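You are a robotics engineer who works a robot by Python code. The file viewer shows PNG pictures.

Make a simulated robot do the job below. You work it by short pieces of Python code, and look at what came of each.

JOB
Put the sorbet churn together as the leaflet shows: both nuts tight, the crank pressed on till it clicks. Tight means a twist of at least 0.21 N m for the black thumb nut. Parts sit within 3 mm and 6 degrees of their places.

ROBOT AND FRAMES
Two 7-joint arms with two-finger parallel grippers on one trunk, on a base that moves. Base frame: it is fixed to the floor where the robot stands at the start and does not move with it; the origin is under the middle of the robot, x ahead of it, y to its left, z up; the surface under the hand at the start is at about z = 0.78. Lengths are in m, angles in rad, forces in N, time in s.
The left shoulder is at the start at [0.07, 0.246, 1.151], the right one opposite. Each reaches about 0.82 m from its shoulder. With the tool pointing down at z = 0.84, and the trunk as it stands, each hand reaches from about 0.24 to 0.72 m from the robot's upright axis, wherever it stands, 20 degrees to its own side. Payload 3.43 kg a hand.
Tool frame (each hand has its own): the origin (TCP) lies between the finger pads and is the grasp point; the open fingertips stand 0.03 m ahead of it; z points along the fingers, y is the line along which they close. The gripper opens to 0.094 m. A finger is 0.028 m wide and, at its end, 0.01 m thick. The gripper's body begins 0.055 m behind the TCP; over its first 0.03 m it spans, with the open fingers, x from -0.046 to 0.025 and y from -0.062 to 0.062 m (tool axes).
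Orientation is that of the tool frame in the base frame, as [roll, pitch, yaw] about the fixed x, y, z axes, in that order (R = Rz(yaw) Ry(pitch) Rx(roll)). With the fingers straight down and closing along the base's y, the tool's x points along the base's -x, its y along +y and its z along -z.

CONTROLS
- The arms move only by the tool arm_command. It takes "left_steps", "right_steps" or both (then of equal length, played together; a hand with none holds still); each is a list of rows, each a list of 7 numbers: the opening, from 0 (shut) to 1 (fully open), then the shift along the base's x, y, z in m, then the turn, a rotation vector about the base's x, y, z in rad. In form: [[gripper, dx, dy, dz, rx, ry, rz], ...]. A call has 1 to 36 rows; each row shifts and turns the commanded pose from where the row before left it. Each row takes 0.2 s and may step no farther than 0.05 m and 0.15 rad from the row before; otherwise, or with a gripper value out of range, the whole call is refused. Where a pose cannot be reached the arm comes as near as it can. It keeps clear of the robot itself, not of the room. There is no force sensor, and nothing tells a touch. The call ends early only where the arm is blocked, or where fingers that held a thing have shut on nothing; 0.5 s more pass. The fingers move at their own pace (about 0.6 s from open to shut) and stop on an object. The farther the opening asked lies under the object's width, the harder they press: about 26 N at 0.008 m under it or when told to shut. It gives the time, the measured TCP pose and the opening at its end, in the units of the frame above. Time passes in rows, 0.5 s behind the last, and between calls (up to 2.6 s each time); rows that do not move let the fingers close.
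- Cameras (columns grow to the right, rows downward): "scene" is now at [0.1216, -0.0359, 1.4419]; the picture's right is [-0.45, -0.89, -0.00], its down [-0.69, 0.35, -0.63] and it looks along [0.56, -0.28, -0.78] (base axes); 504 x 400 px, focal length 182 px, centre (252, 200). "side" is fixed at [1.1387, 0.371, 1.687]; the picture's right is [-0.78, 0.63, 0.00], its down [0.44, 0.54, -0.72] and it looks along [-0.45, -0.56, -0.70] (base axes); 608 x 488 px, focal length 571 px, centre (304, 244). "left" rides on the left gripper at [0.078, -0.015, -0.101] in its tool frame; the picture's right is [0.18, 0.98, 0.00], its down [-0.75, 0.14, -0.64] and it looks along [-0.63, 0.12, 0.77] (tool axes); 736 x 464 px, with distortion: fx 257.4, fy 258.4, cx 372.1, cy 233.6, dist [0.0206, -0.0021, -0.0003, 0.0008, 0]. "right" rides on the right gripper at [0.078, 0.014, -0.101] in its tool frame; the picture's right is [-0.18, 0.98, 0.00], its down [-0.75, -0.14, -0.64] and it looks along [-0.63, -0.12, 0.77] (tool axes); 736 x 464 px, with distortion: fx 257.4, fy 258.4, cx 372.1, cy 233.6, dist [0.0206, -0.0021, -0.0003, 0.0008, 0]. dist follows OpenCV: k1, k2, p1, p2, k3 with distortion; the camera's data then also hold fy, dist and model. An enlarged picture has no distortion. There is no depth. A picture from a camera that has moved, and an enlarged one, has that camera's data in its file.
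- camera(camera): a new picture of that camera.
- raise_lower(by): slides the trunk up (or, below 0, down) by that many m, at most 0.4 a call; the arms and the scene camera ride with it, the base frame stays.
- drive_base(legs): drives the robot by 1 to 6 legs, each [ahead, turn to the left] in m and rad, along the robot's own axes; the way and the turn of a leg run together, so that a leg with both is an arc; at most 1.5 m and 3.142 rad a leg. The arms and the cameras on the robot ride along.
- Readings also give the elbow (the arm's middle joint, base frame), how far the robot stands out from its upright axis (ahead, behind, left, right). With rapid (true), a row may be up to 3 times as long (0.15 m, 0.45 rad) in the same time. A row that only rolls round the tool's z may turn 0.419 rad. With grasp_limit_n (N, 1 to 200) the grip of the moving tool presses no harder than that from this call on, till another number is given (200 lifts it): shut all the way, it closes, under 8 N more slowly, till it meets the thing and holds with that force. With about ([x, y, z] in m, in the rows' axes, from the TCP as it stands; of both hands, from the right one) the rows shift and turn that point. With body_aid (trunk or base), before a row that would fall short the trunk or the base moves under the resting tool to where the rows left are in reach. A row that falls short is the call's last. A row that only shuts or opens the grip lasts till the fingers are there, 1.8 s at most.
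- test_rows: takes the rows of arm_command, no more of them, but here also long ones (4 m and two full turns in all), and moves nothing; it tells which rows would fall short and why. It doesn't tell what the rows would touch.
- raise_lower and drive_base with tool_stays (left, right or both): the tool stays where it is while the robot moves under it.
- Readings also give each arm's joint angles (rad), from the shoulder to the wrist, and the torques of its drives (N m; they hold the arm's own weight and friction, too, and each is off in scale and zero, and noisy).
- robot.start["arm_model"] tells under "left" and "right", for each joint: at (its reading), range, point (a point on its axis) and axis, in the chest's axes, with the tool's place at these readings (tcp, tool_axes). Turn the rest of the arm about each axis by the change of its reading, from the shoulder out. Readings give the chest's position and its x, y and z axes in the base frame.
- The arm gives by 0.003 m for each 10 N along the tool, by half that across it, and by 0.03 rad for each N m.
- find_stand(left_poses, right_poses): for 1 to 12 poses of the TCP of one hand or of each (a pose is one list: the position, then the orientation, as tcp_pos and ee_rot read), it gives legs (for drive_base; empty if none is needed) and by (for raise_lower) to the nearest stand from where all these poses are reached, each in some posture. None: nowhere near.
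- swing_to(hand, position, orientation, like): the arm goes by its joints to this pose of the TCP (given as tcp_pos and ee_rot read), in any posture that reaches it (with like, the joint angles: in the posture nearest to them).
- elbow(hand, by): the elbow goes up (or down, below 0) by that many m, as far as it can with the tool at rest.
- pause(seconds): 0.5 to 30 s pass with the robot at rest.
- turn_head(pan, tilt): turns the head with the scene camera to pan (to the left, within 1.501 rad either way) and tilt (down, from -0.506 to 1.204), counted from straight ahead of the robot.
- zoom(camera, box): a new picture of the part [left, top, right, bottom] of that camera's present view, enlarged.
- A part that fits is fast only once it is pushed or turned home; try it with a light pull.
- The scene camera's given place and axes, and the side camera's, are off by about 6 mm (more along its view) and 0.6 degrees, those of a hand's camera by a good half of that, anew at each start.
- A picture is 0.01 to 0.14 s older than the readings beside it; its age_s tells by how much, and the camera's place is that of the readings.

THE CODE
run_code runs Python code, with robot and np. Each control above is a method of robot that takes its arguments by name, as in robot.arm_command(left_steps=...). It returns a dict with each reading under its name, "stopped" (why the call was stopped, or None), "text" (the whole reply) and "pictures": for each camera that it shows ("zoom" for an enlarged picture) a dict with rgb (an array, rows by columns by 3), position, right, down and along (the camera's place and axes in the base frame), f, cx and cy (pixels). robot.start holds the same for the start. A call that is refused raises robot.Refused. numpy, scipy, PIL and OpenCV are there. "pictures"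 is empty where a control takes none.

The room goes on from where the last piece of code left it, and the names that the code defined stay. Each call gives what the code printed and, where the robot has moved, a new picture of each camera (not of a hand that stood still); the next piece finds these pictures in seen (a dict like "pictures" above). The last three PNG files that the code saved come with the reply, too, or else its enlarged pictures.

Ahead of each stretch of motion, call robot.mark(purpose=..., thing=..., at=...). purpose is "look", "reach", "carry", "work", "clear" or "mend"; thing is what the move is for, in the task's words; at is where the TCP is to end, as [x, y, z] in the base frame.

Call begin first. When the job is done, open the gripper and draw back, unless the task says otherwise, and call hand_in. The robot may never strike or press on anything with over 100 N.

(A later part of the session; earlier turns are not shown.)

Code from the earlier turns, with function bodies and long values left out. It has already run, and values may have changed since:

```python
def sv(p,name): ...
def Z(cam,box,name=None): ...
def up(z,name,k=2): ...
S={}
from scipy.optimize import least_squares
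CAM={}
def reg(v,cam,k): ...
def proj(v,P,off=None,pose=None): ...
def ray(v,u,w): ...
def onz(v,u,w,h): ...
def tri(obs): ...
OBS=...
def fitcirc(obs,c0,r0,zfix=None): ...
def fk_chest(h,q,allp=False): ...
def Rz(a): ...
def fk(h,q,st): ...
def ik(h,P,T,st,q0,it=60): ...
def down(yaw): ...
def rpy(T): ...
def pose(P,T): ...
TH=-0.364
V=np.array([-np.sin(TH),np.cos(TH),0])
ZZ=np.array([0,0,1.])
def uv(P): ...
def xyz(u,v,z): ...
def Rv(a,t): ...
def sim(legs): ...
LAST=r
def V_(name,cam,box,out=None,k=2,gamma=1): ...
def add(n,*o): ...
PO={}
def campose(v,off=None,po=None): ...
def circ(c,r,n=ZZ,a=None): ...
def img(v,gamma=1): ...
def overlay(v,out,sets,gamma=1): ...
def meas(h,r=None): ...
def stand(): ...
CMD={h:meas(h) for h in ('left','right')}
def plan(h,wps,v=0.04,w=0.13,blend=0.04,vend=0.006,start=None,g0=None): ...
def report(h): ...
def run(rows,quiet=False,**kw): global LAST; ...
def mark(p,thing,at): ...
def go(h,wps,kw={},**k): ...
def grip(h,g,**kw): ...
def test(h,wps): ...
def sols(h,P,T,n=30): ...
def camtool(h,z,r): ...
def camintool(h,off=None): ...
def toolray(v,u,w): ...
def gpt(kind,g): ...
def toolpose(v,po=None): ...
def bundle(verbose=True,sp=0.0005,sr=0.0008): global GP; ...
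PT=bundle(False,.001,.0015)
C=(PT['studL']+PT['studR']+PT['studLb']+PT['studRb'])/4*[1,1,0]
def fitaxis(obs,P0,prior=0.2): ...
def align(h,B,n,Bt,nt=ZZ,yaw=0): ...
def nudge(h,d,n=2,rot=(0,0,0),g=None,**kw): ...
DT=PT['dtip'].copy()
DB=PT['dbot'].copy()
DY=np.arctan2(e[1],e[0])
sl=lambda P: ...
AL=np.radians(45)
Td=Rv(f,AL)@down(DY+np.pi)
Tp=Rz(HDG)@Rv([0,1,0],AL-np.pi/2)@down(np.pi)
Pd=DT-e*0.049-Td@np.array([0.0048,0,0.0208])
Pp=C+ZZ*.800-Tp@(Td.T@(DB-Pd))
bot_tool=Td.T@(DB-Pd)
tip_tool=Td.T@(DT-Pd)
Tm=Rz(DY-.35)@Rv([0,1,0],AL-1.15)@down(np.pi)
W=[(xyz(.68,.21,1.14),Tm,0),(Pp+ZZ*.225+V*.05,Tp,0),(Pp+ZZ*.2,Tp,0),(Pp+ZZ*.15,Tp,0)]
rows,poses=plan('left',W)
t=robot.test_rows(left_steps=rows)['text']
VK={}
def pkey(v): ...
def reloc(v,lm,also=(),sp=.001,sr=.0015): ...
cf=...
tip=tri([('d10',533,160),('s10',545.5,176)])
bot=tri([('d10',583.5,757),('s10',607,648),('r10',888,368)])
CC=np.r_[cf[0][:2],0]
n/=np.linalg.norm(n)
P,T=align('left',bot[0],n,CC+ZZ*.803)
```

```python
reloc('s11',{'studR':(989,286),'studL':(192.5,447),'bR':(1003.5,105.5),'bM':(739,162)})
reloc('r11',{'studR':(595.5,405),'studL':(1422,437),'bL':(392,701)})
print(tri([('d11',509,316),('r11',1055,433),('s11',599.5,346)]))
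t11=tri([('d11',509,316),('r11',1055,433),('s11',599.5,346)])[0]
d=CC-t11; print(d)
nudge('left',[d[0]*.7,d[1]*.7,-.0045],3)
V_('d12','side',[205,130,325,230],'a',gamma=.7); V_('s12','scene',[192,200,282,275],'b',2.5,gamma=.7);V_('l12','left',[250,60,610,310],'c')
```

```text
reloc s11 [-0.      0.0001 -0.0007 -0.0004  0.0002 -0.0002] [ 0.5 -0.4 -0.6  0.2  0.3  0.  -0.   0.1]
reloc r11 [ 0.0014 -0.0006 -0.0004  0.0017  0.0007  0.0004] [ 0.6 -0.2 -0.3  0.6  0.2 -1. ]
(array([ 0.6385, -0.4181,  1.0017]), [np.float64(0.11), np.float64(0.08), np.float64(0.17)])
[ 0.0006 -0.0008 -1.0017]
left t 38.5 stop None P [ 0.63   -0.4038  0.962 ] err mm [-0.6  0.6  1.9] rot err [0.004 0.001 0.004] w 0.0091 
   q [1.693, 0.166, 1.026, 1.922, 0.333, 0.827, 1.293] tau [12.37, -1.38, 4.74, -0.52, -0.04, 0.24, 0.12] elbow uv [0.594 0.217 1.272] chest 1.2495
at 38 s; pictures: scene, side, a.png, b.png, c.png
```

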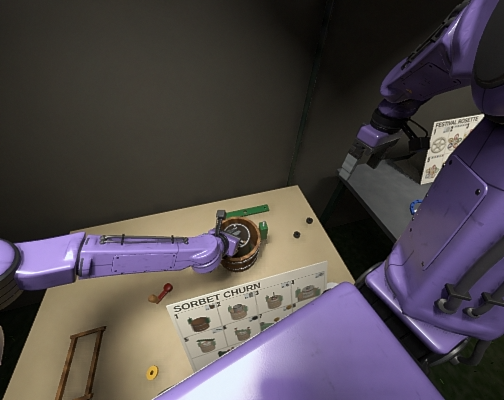

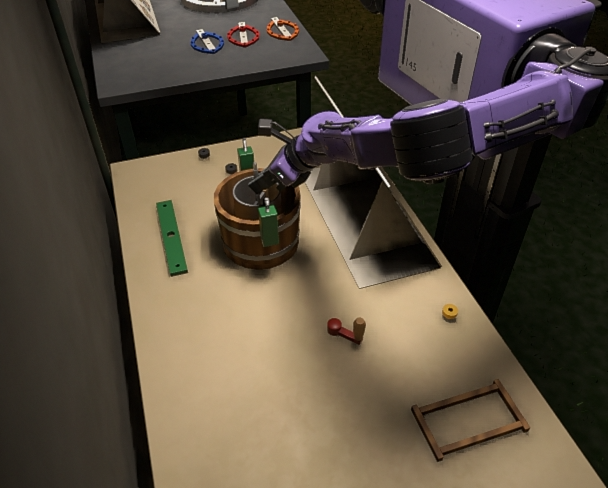

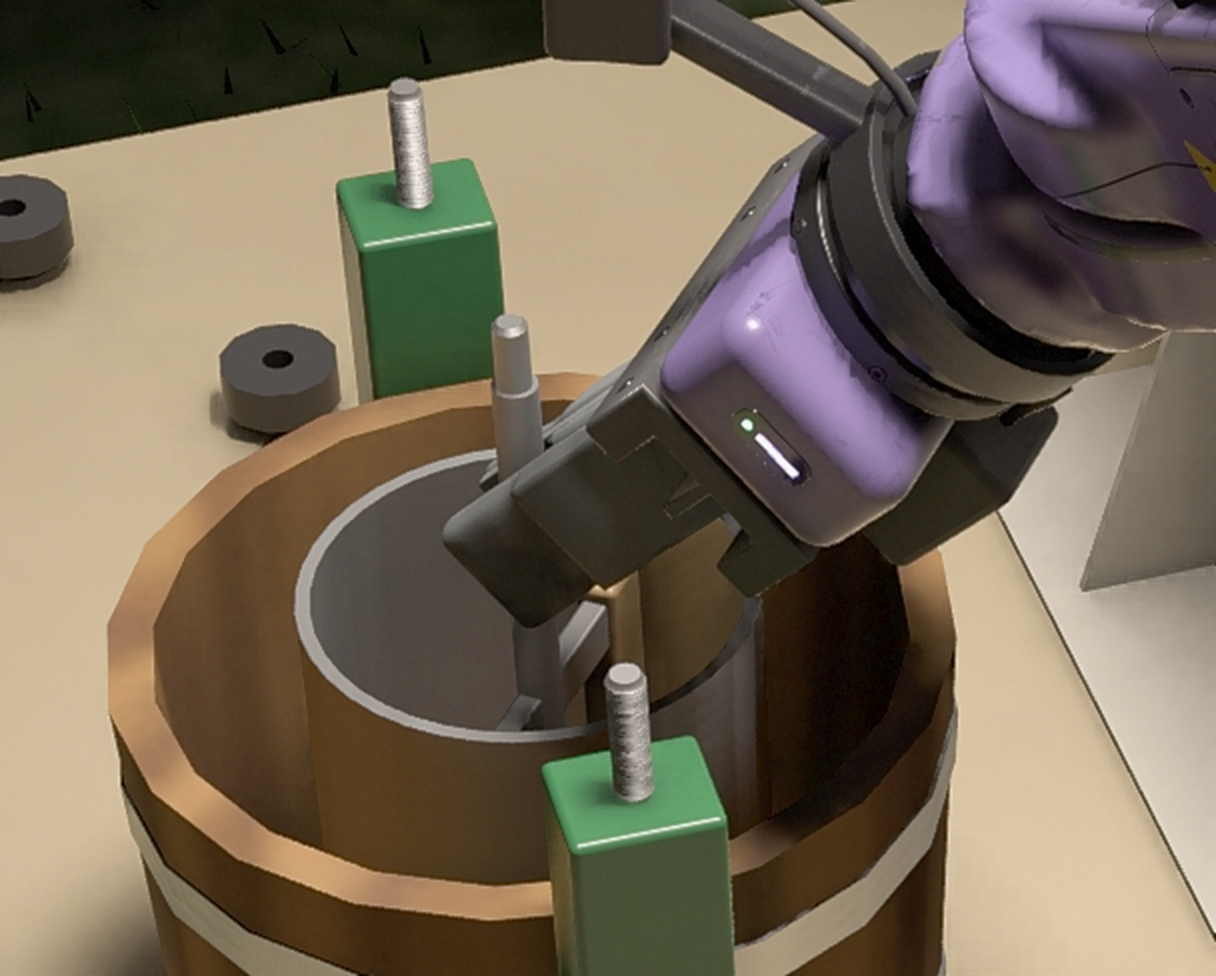

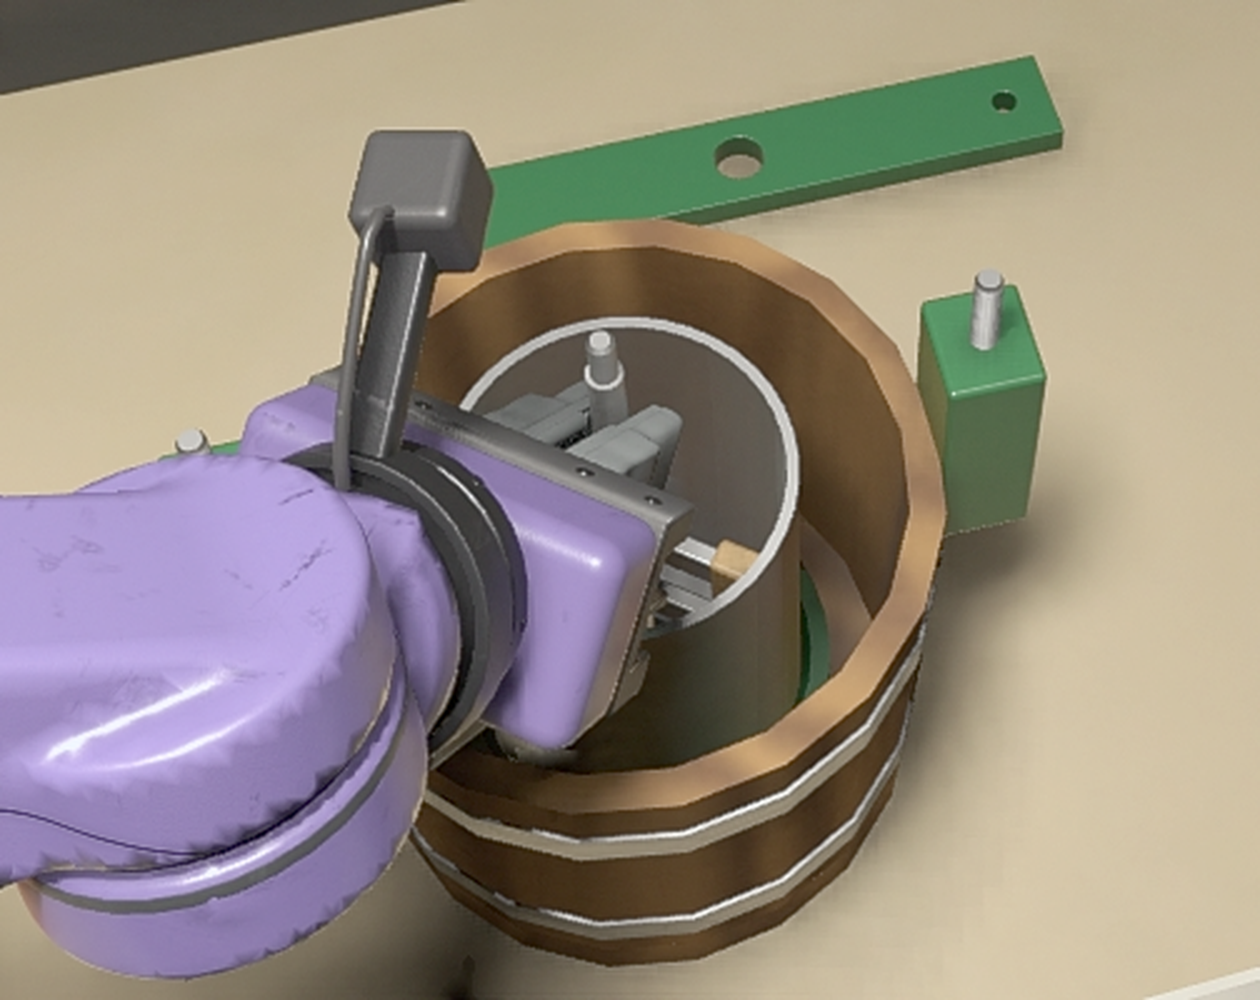

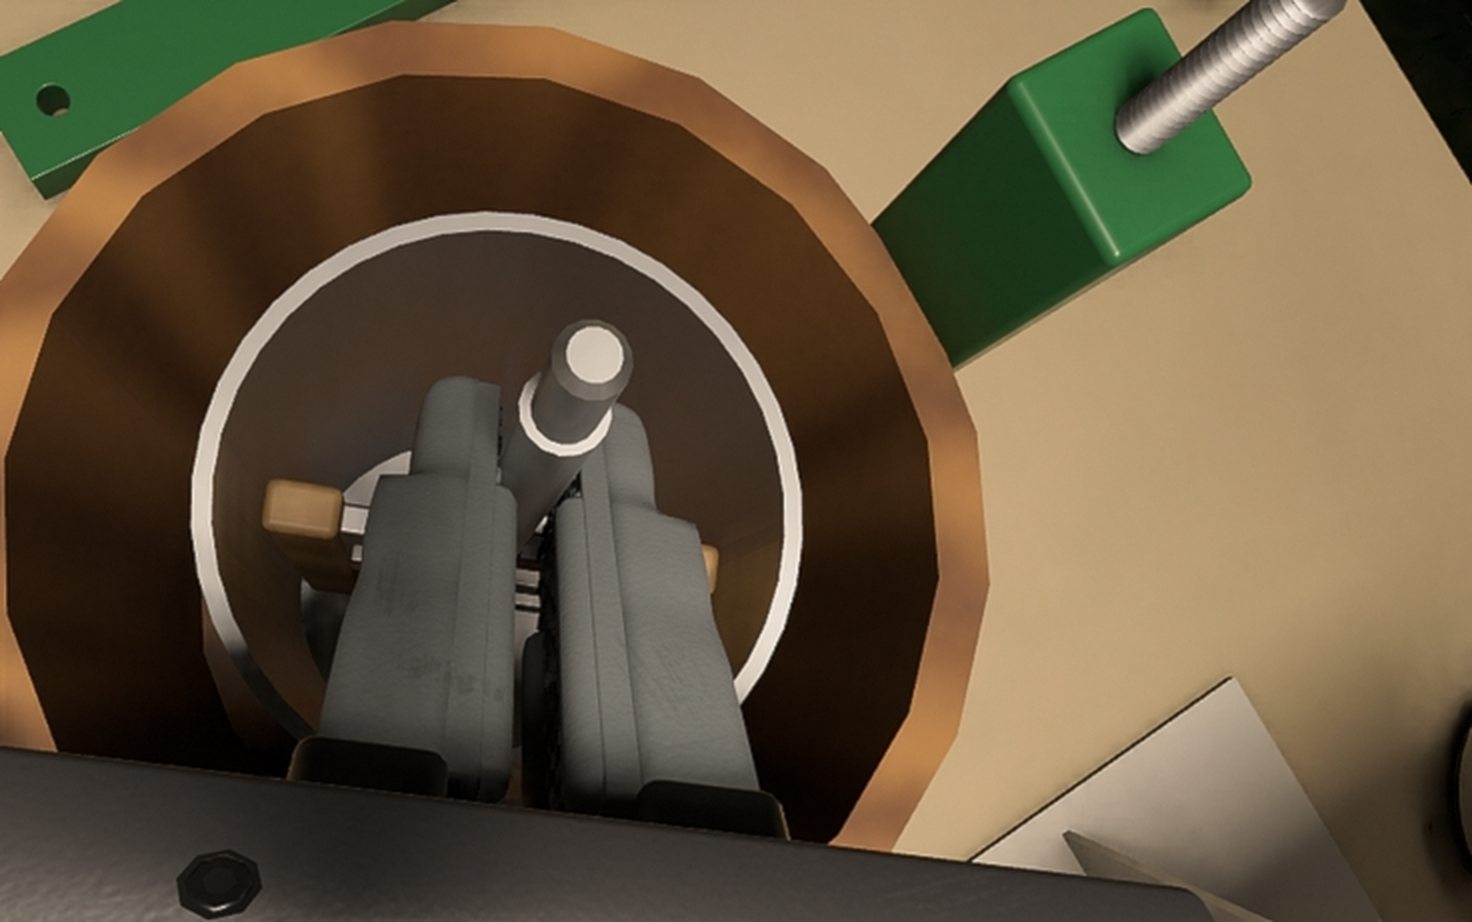

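```python
for n,p in {'studR':(989,286),'studL':(192.5,447),'bR':(1003.5,105.5),'bM':(739,162)}.items(): add(n,('s11',)+p)
OBS['studL']=[o for o in OBS['studL'] if o[0]!='tub']+[('d11',624,672.5)]; OBS['studR']=[o for o in OBS['studR'] if o[0]!='tub']+[('d11',404.5,87)]
PT=bundle(True,.001,.0015)
C=(PT['studL']+PT['studR'])/2*[1,1,0]; SY=np.arctan2(*(PT['studL']-PT['studR'])[[1,0]])-np.pi/2; print(C,SY,uv(PT['lid']))
P0,T0=CMD['left']
Tw=Rz(TH-1.45)@Rv([0,1,0],-.75)@down(0); Pw=xyz(.70,.135,1.04)
Th=Rv(T0[:,2],1.6)@T0
WL=[(P0-T0[:,2]*.05+ZZ*.02,None,.35),(P0-T0[:,2]*.08+ZZ*.08,None,.5),(xyz(.69,.07,1.12),Th,.8),(Pw,Tw,1)]
test('left',WL)
q=np.array(LAST['left_joint angles'])
for i,(P,T) in enumerate(plan('left',WL)[1]):
    q,er=ik('left',P,T,stand(),q)
    if i%3==0: print(q.round(2),round(er,4),uv(P).round(3),uv(P+T@[.09,-.015,-.11]).round(3))
Tl=down(TH+np.pi/2); LID=PT['lid']*[1,1,0]
WR=[(xyz(.62,-.55,.99),down(TH+1.2),.6),(LID+xyz(.012,-.04,.862),Tl,.5),(LID+ZZ*.8245,Tl,.5),(LID+xyz(.015,-.03,.865),Tl,.5),(xyz(.68,-.50,1.0),Tl,0),(xyz(.75,-.36,1.1),Tl,0),(C+ZZ*1.09,Tl,0),(C+ZZ*.965,Tl,0)]
test('right',WR)
```

```text
cost 37.715562535140776 189 GP [ 0.0242  0.0216  0.0394 -0.0634  0.014   0.0008  0.03  ]
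[ 0.1 -0.1 -0.2 -0.   0.3  0.  -0.2 -0.1 -0.1  0.2  0.1  0.   0.4 -0.1 -0.1 -0.3 -0.  -0.3  0.3 -0.3 -0.6  0.1  0.3 -0.1 -0.3  1.   0.9  0.3 -0.2  0.3  0.1
 -1.1 -0.1  0.7  0.3 -0.  -0.5  0.6 -0.4 -0.1 -0.2  0.1  0.3  1.5 -0.1 -0.4]
side [ 0.0002  0.0012 -0.0007 -0.0051 -0.005   0.0071]
scene [ 0.0053  0.0027  0.0087  0.0015  0.0021 -0.0051]
left [ 0.0017  0.001   0.0053 -0.003  -0.0056  0.0015]
right [-0.0009  0.0023 -0.0057 -0.0024  0.0006  0.0023]
left 0.4013 [ 0.0008 -0.0002 -0.0007  0.0009 -0.0003  0.0008]
left 0.6158 [-0.0001 -0.0003 -0.0012 -0.0004 -0.0016  0.    ]
left 0.6348 [-0.001   0.      0.0007 -0.0004 -0.0002 -0.0002]
left 0.7342 [-0.0003 -0.      0.0013  0.0002  0.0002  0.0006]
left 0.8106 [ 0.0005  0.0004 -0.0002  0.0002  0.0021 -0.0004]
right 0.2577 [-0.0009  0.0007  0.0002  0.0002  0.0005  0.0005]
right 0.4083 [ 0.0002  0.0001 -0.0003 -0.0002 -0.0001  0.0005]
right 0.4089 [0. 0. 0. 0. 0. 0.]
scene 0.1216 [ 0.0002  0.0002  0.0003  0.0003 -0.0002 -0.0003]
scene 0.3472 [-0.0002 -0.0001  0.0001 -0.0002  0.0002  0.0003]
scene 99.0 [ 0.0002  0.0002  0.0001  0.0001 -0.     -0.0003]
scene 99.0 [-0.     -0.0001 -0.0004 -0.0002  0.0001  0.0001]
studL [ 0.6797 -0.3226  0.9906] [0.2, 0.2, 0.07, 0.15, 0.13, 0.17]
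studR [ 0.5993 -0.5143  0.9907] [0.16, 0.03, 0.13, 0.07, 0.07, 0.11, 0.19]
studLb [ 0.6798 -0.3225  0.9609] [0.08, 0.28, 0.18, 0.1, 0.27]
studRb [ 0.599  -0.5145  0.9612] [0.18, 0.17, 0.29]
lid [ 0.2795 -0.6101  0.8098] [0.19, 0.28, 0.24, 0.23]
hub [ 0.6728 -0.1264  0.7996] [0.03, 0.08, 0.15, 0.07, 0.2, 0.11]
knob [ 0.6547 -0.0777  0.8426] [0.24, 0.36, 0.48, 0.3, 0.29, 0.18]
bush [ 0.4718 -0.0078  0.7989] [0.16, 0.29, 0.07, 0.43, 0.1, 0.13]
leafTL [ 0.5243 -0.1586  1.0434] [0.24, 0.22, 0.17, 0.14]
leafTR [ 0.3719 -0.5495  1.0445] [0.47, 0.58, 0.16]
leafBL [ 0.3836 -0.1047  0.7828] [0.56, 0.69, 0.57]
foot [ 0.5626 -0.1737  0.7811] [0.17, 0.32, 0.2]
frTL [ 0.5065 -0.1616  1.0167] [0.3, 0.21, 0.17]
frTR [ 0.3611 -0.5368  1.0168] [0.13, 0.13]
dtip [0.7234 0.1254 0.7983] [0.21, 0.51, 0.44, 0.17, 0.08]
dbot [0.5376 0.196  0.7981] [0.8, 0.58, 0.24]
rk2 [0.5576 0.2415 0.7923] [0.05, 0.2, 0.22]
bR [ 0.7526 -0.6575  0.7911] [0.08, 0.18, 0.08, 0.2, 0.18, 0.1, 0.05]
bM [ 0.7904 -0.5607  0.7909] [0.04, 0.23, 0.09, 0.17, 0.13, 0.05]
bL [ 0.8283 -0.4638  0.7911] [0.16, 0.07, 0.22, 0.44, 0.25]
bc1 [ 0.7634 -0.681   0.7906] [0.32, 0.08, 0.46, 0.47, 0.18]
bc2 [ 0.8519 -0.4542  0.7911] [0.25, 0.33, 0.08, 0.22, 0.12]
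nutA [ 0.5468 -0.6776  0.7974] [0.07, 0.07, 0.15, 0.15]
nutB [ 0.5652 -0.7814  0.7973] [0.12, 0.18, 0.09, 0.03]
tip10 [ 0.6392 -0.4176  1.1474] [0.04, 0.1, 0.09]
[ 0.6395 -0.4184  0.    ] -0.39698499772479456 [ 0.4784 -0.4707  0.8098]
every row is in reach
[1.71 0.19 1.03 1.96 0.33 0.83 1.29] 0.0 [ 0.728 -0.149  0.972] [ 0.726 -0.128  1.113]
[1.97 0.34 1.1  2.21 0.56 0.87 1.22] 0.0001 [ 0.697 -0.123  1.062] [ 0.695 -0.102  1.204]
[2.18 0.46 1.04 2.32 0.73 0.75 0.93] 0.0 [ 0.69  -0.086  1.101] [ 0.673 -0.084  1.242]
[2.36 0.55 0.86 2.38 0.79 0.56 0.59] 0.0001 [ 0.69  -0.041  1.106] [ 0.647 -0.06   1.241]
[2.58 0.58 0.63 2.42 0.82 0.34 0.27] 0.0001 [0.69  0.004 1.112] [ 0.618 -0.026  1.231]
[2.77 0.56 0.39 2.44 0.73 0.12 0.05] 0.0 [0.69  0.049 1.117] [0.59  0.019 1.215]
[ 2.78  0.65  0.27  2.42  0.5  -0.   -0.18] 0.0 [0.691 0.076 1.112] [0.569 0.066 1.187]
[ 2.7   0.78  0.24  2.36  0.28 -0.14 -0.41] 0.0 [0.693 0.088 1.098] [0.562 0.112 1.15 ]
[ 2.6   0.87  0.26  2.26  0.11 -0.32 -0.62] 0.0 [0.695 0.099 1.084] [0.569 0.16  1.116]
[ 2.49  0.93  0.33  2.16 -0.01 -0.52 -0.82] 0.0 [0.696 0.111 1.069] [0.591 0.206 1.089]
[ 2.37  0.95  0.43  2.06 -0.11 -0.7  -1.05] 0.0 [0.698 0.123 1.055] [0.625 0.245 1.07 ]
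[ 2.29  0.94  0.5   1.98 -0.17 -0.82 -1.24] 0.0 [0.7   0.132 1.043] [0.658 0.268 1.061]
right hand would fall short: row 8 (row 8: the arm would meet the robot's body; short by 0.015 m and 0.0 rad; the last pose is in reach with the trunk moved by -0.05 m; with body_aid the robot looks for a place from which the rows are in reach)
at 38 s; pictures: scene, side
```

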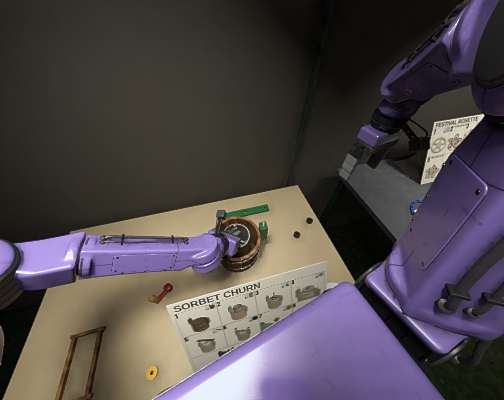

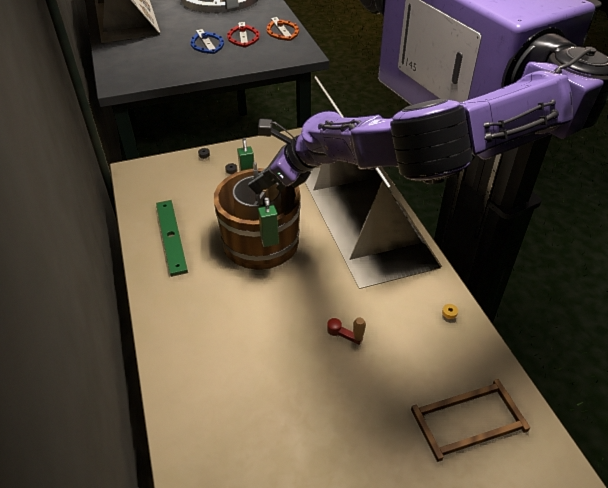

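```python
Tw=Rz(TH-1.35)@Rv([0,1,0],-1.40)@down(np.pi); Pw=xyz(.67,.16,1.025)
WL=[(P0-T0[:,2]*.05+ZZ*.02,None,.35),(xyz(.68,-.04,1.07),Rz(TH-1.0)@Rv([0,1,0],-1.0)@down(np.pi),.5),(Pw,Tw,.5)]
test('left',WL)
q=np.array(LAST['left_joint angles'])
for i,(P,T) in enumerate(plan('left',WL)[1]):
    q,er=ik('left',P,T,stand(),q)
    if i%3==0: print(q.round(2),round(er,4),uv(P).round(3),uv(P+T@[0,0,-.19]).round(3),uv(P+T@[-.046,0,-.055]).round(3))
mark('clear','dasher',Pw)
run({'left':[[.04,0,0,.0008,0,0,0],[.08,0,0,.0007,0,0,0],[.13,0,0,0,0,0,0],[.2,0,0,0,0,0,0],[.33,0,0,0,0,0,0]]})
V_('l13','left',[250,60,610,310],'a')
```

```text
every row is in reach
[1.71 0.19 1.03 1.96 0.33 0.83 1.29] 0.0 [ 0.728 -0.149  0.971] [ 0.624 -0.063  1.105] [ 0.673 -0.103  0.978]
[1.88 0.5  1.02 2.25 0.34 0.69 1.24] 0.0 [ 0.696 -0.095  1.037] [0.597 0.012 1.159] [ 0.647 -0.042  1.037]
[ 2.02  0.99  0.75  2.33  0.35 -0.01  1.11] 0.0 [0.678 0.005 1.06 ] [0.599 0.154 1.148] [0.644 0.067 1.044]
[ 2.    1.21  0.58  2.06  0.39 -0.77  1.16] 0.0 [0.672 0.111 1.036] [0.618 0.285 1.087] [0.652 0.173 1.006]
[ 1.9   1.22  0.6   1.86  0.5  -1.13  1.18] 0.0 [0.67  0.16  1.025] [0.629 0.343 1.057] [0.656 0.221 0.989]
left t 40.2 stop None P [ 0.631  -0.4054  0.9626] err mm [ 0.4 -1.   1. ] rot err [0.004 0.002 0.001] w 0.0308 
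   q [1.693, 0.168, 1.025, 1.92, 0.333, 0.82, 1.29] tau [14.15, -0.93, 8.13, -0.83, -0.59, -0.07, 0.03] elbow uv [0.594 0.217 1.272] chest 1.25
at 40 s; pictures: scene, left, side, a.png
```

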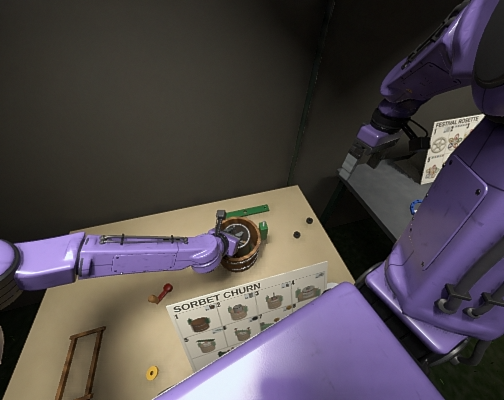

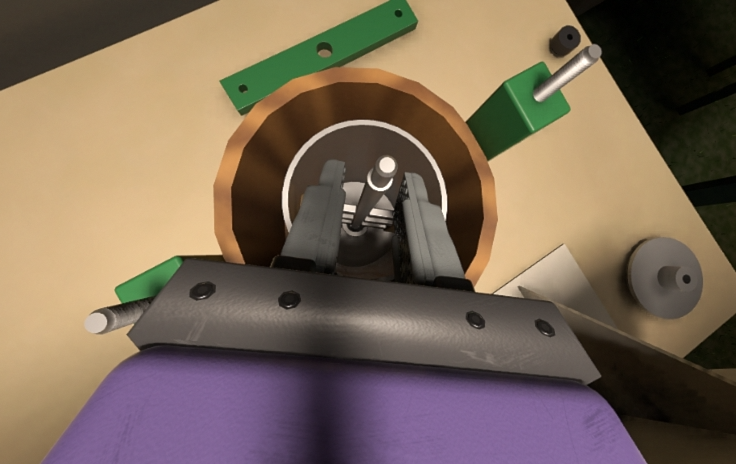

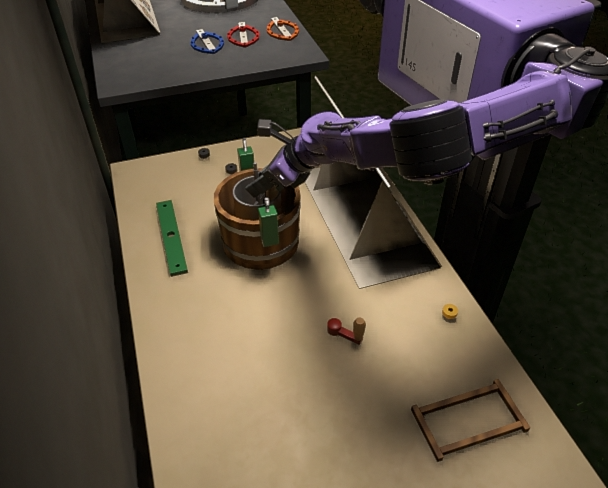

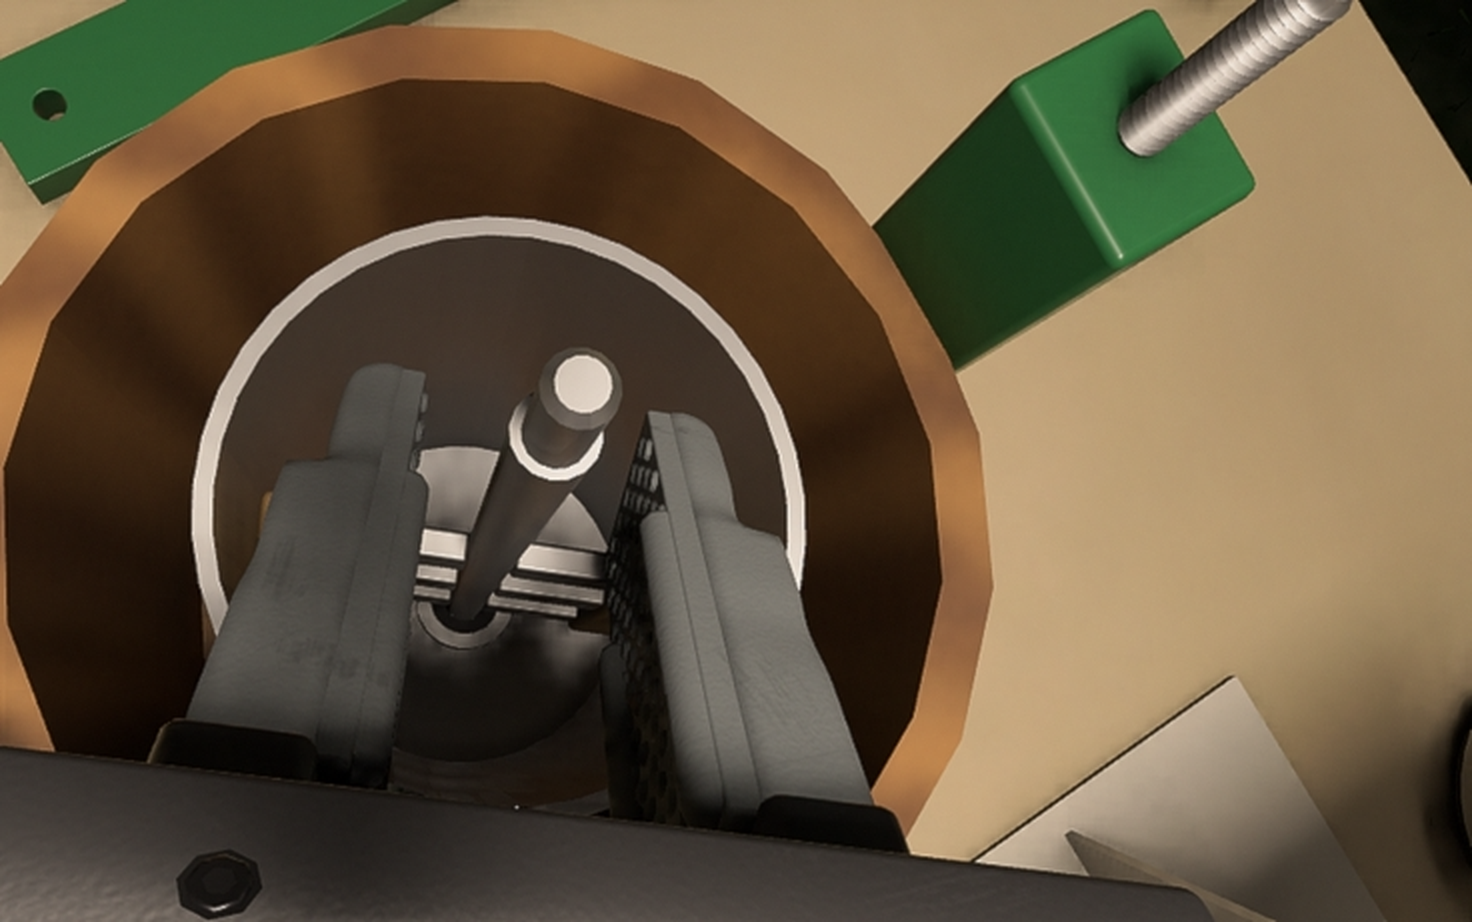

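```python
P0,T0=CMD['left']
WL=[(P0-T0[:,2]*.055+ZZ*.02,None,.35),(xyz(.68,-.04,1.08),Rz(TH-1.0)@Rv([0,1,0],-1.0)@down(np.pi),.5),(Pw,Tw,.5)]
rl=plan('left',WL)[0]; rr=plan('right',WR[:2])[0]
n=max(len(rl),len(rr)); pad=lambda x,n:x+[[x[-1][0],0,0,0,0,0,0]]*(n-len(x))
t=robot.test_rows(left_steps=pad(rl,n),right_steps=pad(rr,n))['text']; print(t,len(rl),len(rr))
if 'every row' in t:
    mark('reach','lid',LID+ZZ*.8245)
    run({'left':rl,'right':rr})
    V_('r14','right',[230,30,530,230],'a'); V_('s14','scene',[192,200,282,275],'b',2.5); V_('d14','side',[205,130,345,240],'c')
```

```text
every row is in reach 13 16
left t 44.0 stop None P [ 0.6828 -0.0897  1.0247] err mm [-0.3 -0.7 -0.3] rot err [ 0.005 -0.004  0.007] w 0.0468 
   q [1.948, 1.203, 0.543, 1.869, 0.532, -1.121, 1.154] tau [11.95, -3.95, 7.06, 0.25, 0.4, -0.15, 0.11] elbow uv [0.38  0.422 1.271] chest 1.2508
right t 44.0 stop None P [ 0.2751 -0.652   0.8619] err mm [-1.3 -0.2 -0.1] rot err [ 0.004  0.001 -0.003] w 0.0461 
   q [2.627, 0.916, -1.028, 2.443, -0.302, 0.367, -2.519] tau [5.42, -12.06, -0.55, 1.61, 0.14, 0.0, 0.08] elbow uv [ 0.545 -0.565  1.377] chest 1.2508
at 44 s; pictures: scene, right, left, side, a.png, b.png, c.png
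```

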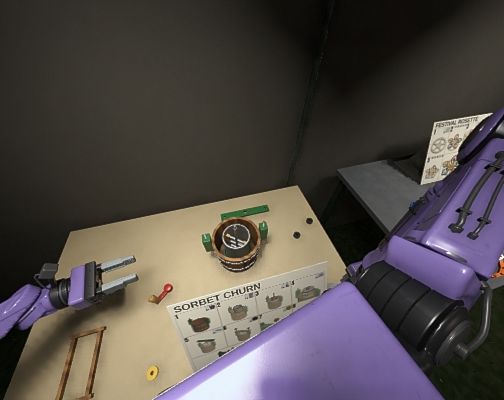

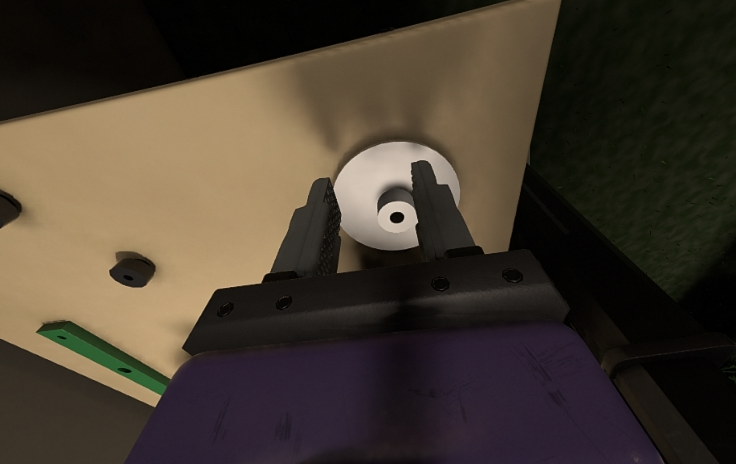

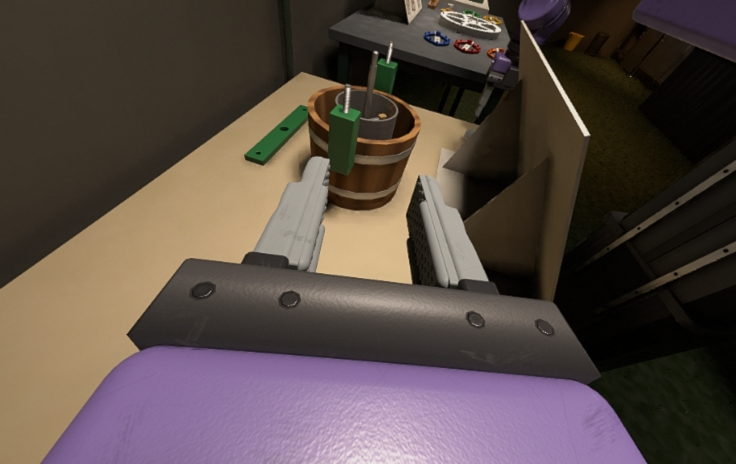

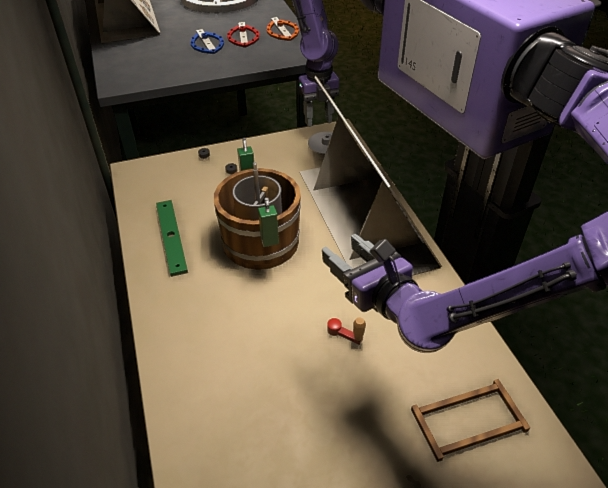

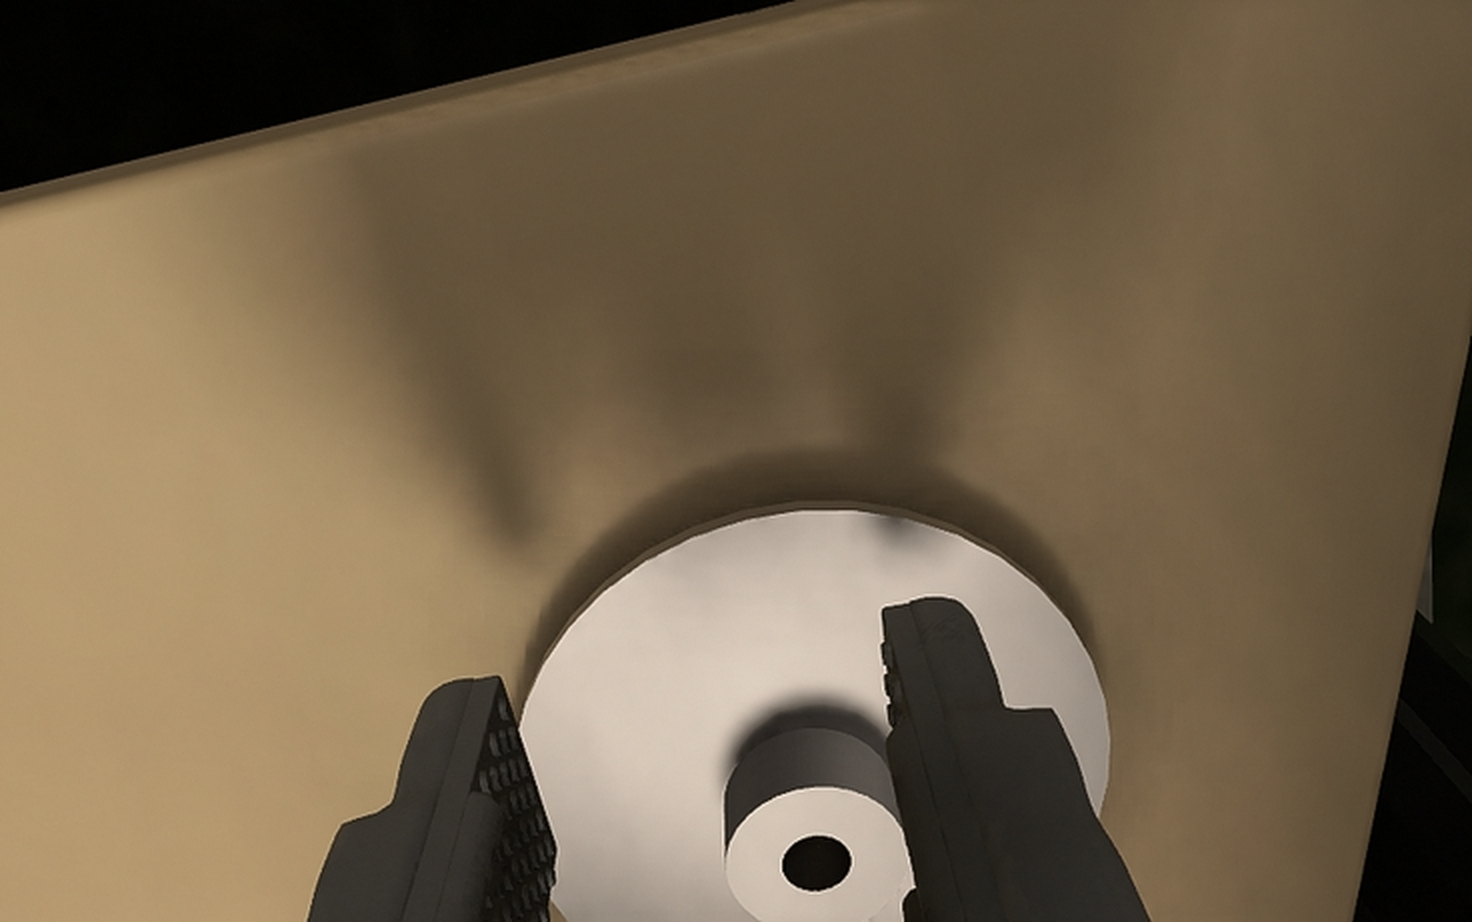

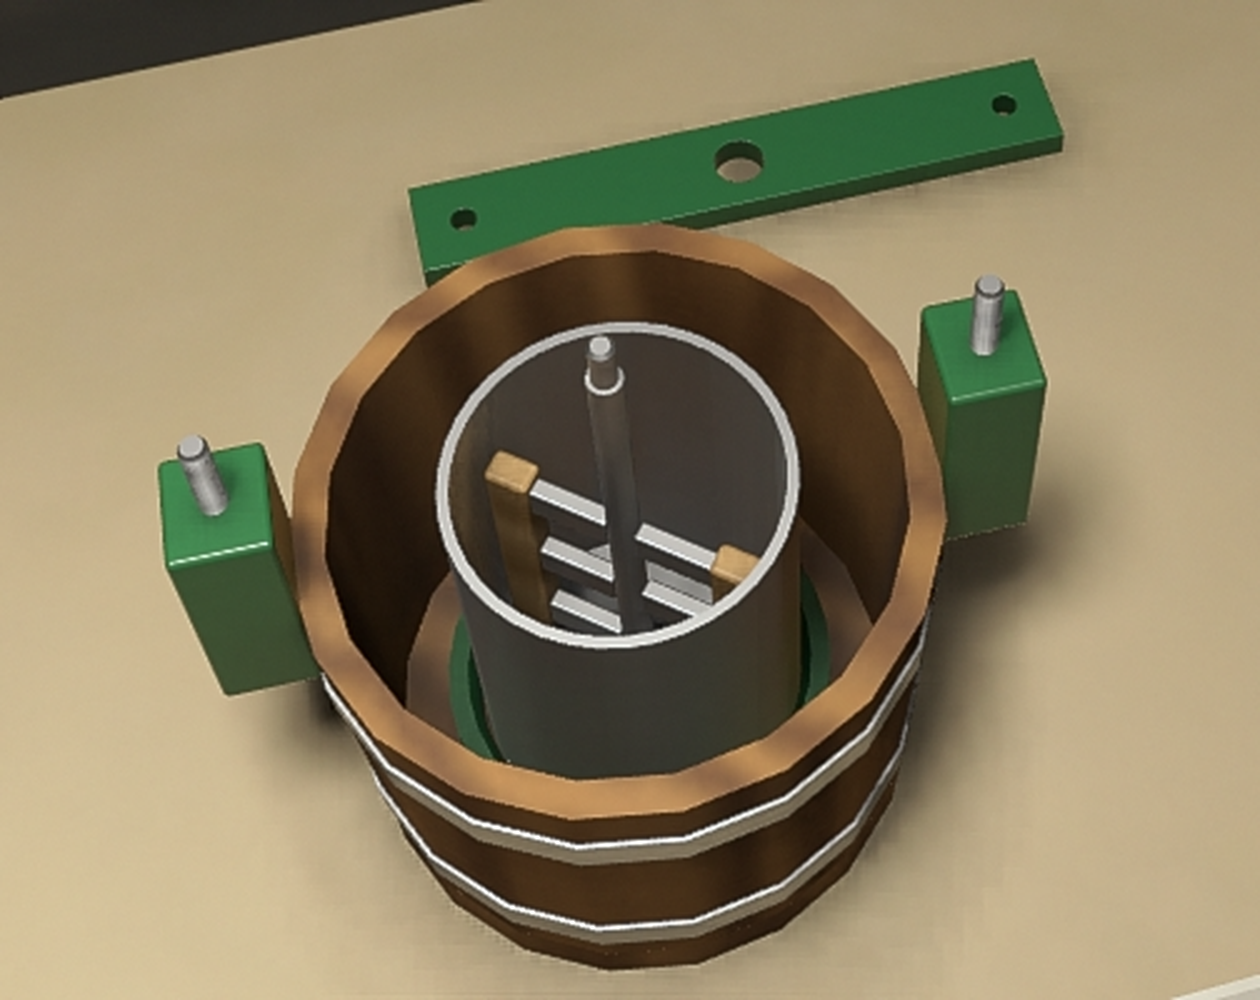

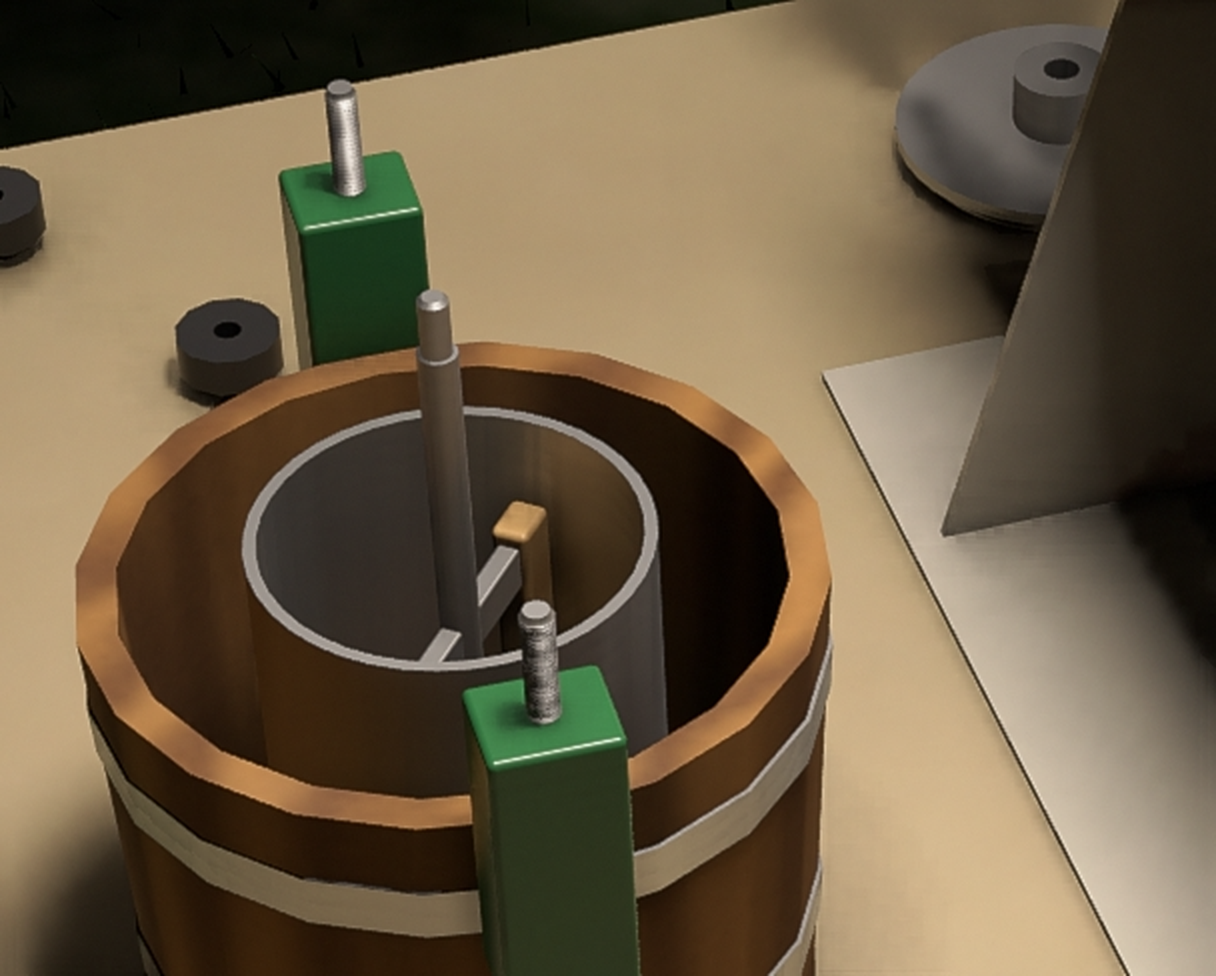

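```python
V_('r14b','right',[20,240,200,400],'a',gamma=.6); V_('l14','left',[230,20,470,180],'b')
print(onz('r14',816.5,863,PT['lid'][2]),LID,toolpose('r14')[0]-CMD['right'][0])
```

```text
[ 0.2805 -0.6101  0.8098] [ 0.2795 -0.6101  0.    ] [0.0002 0.0006 0.0005]
at 44 s; pictures: a.png, b.png
```

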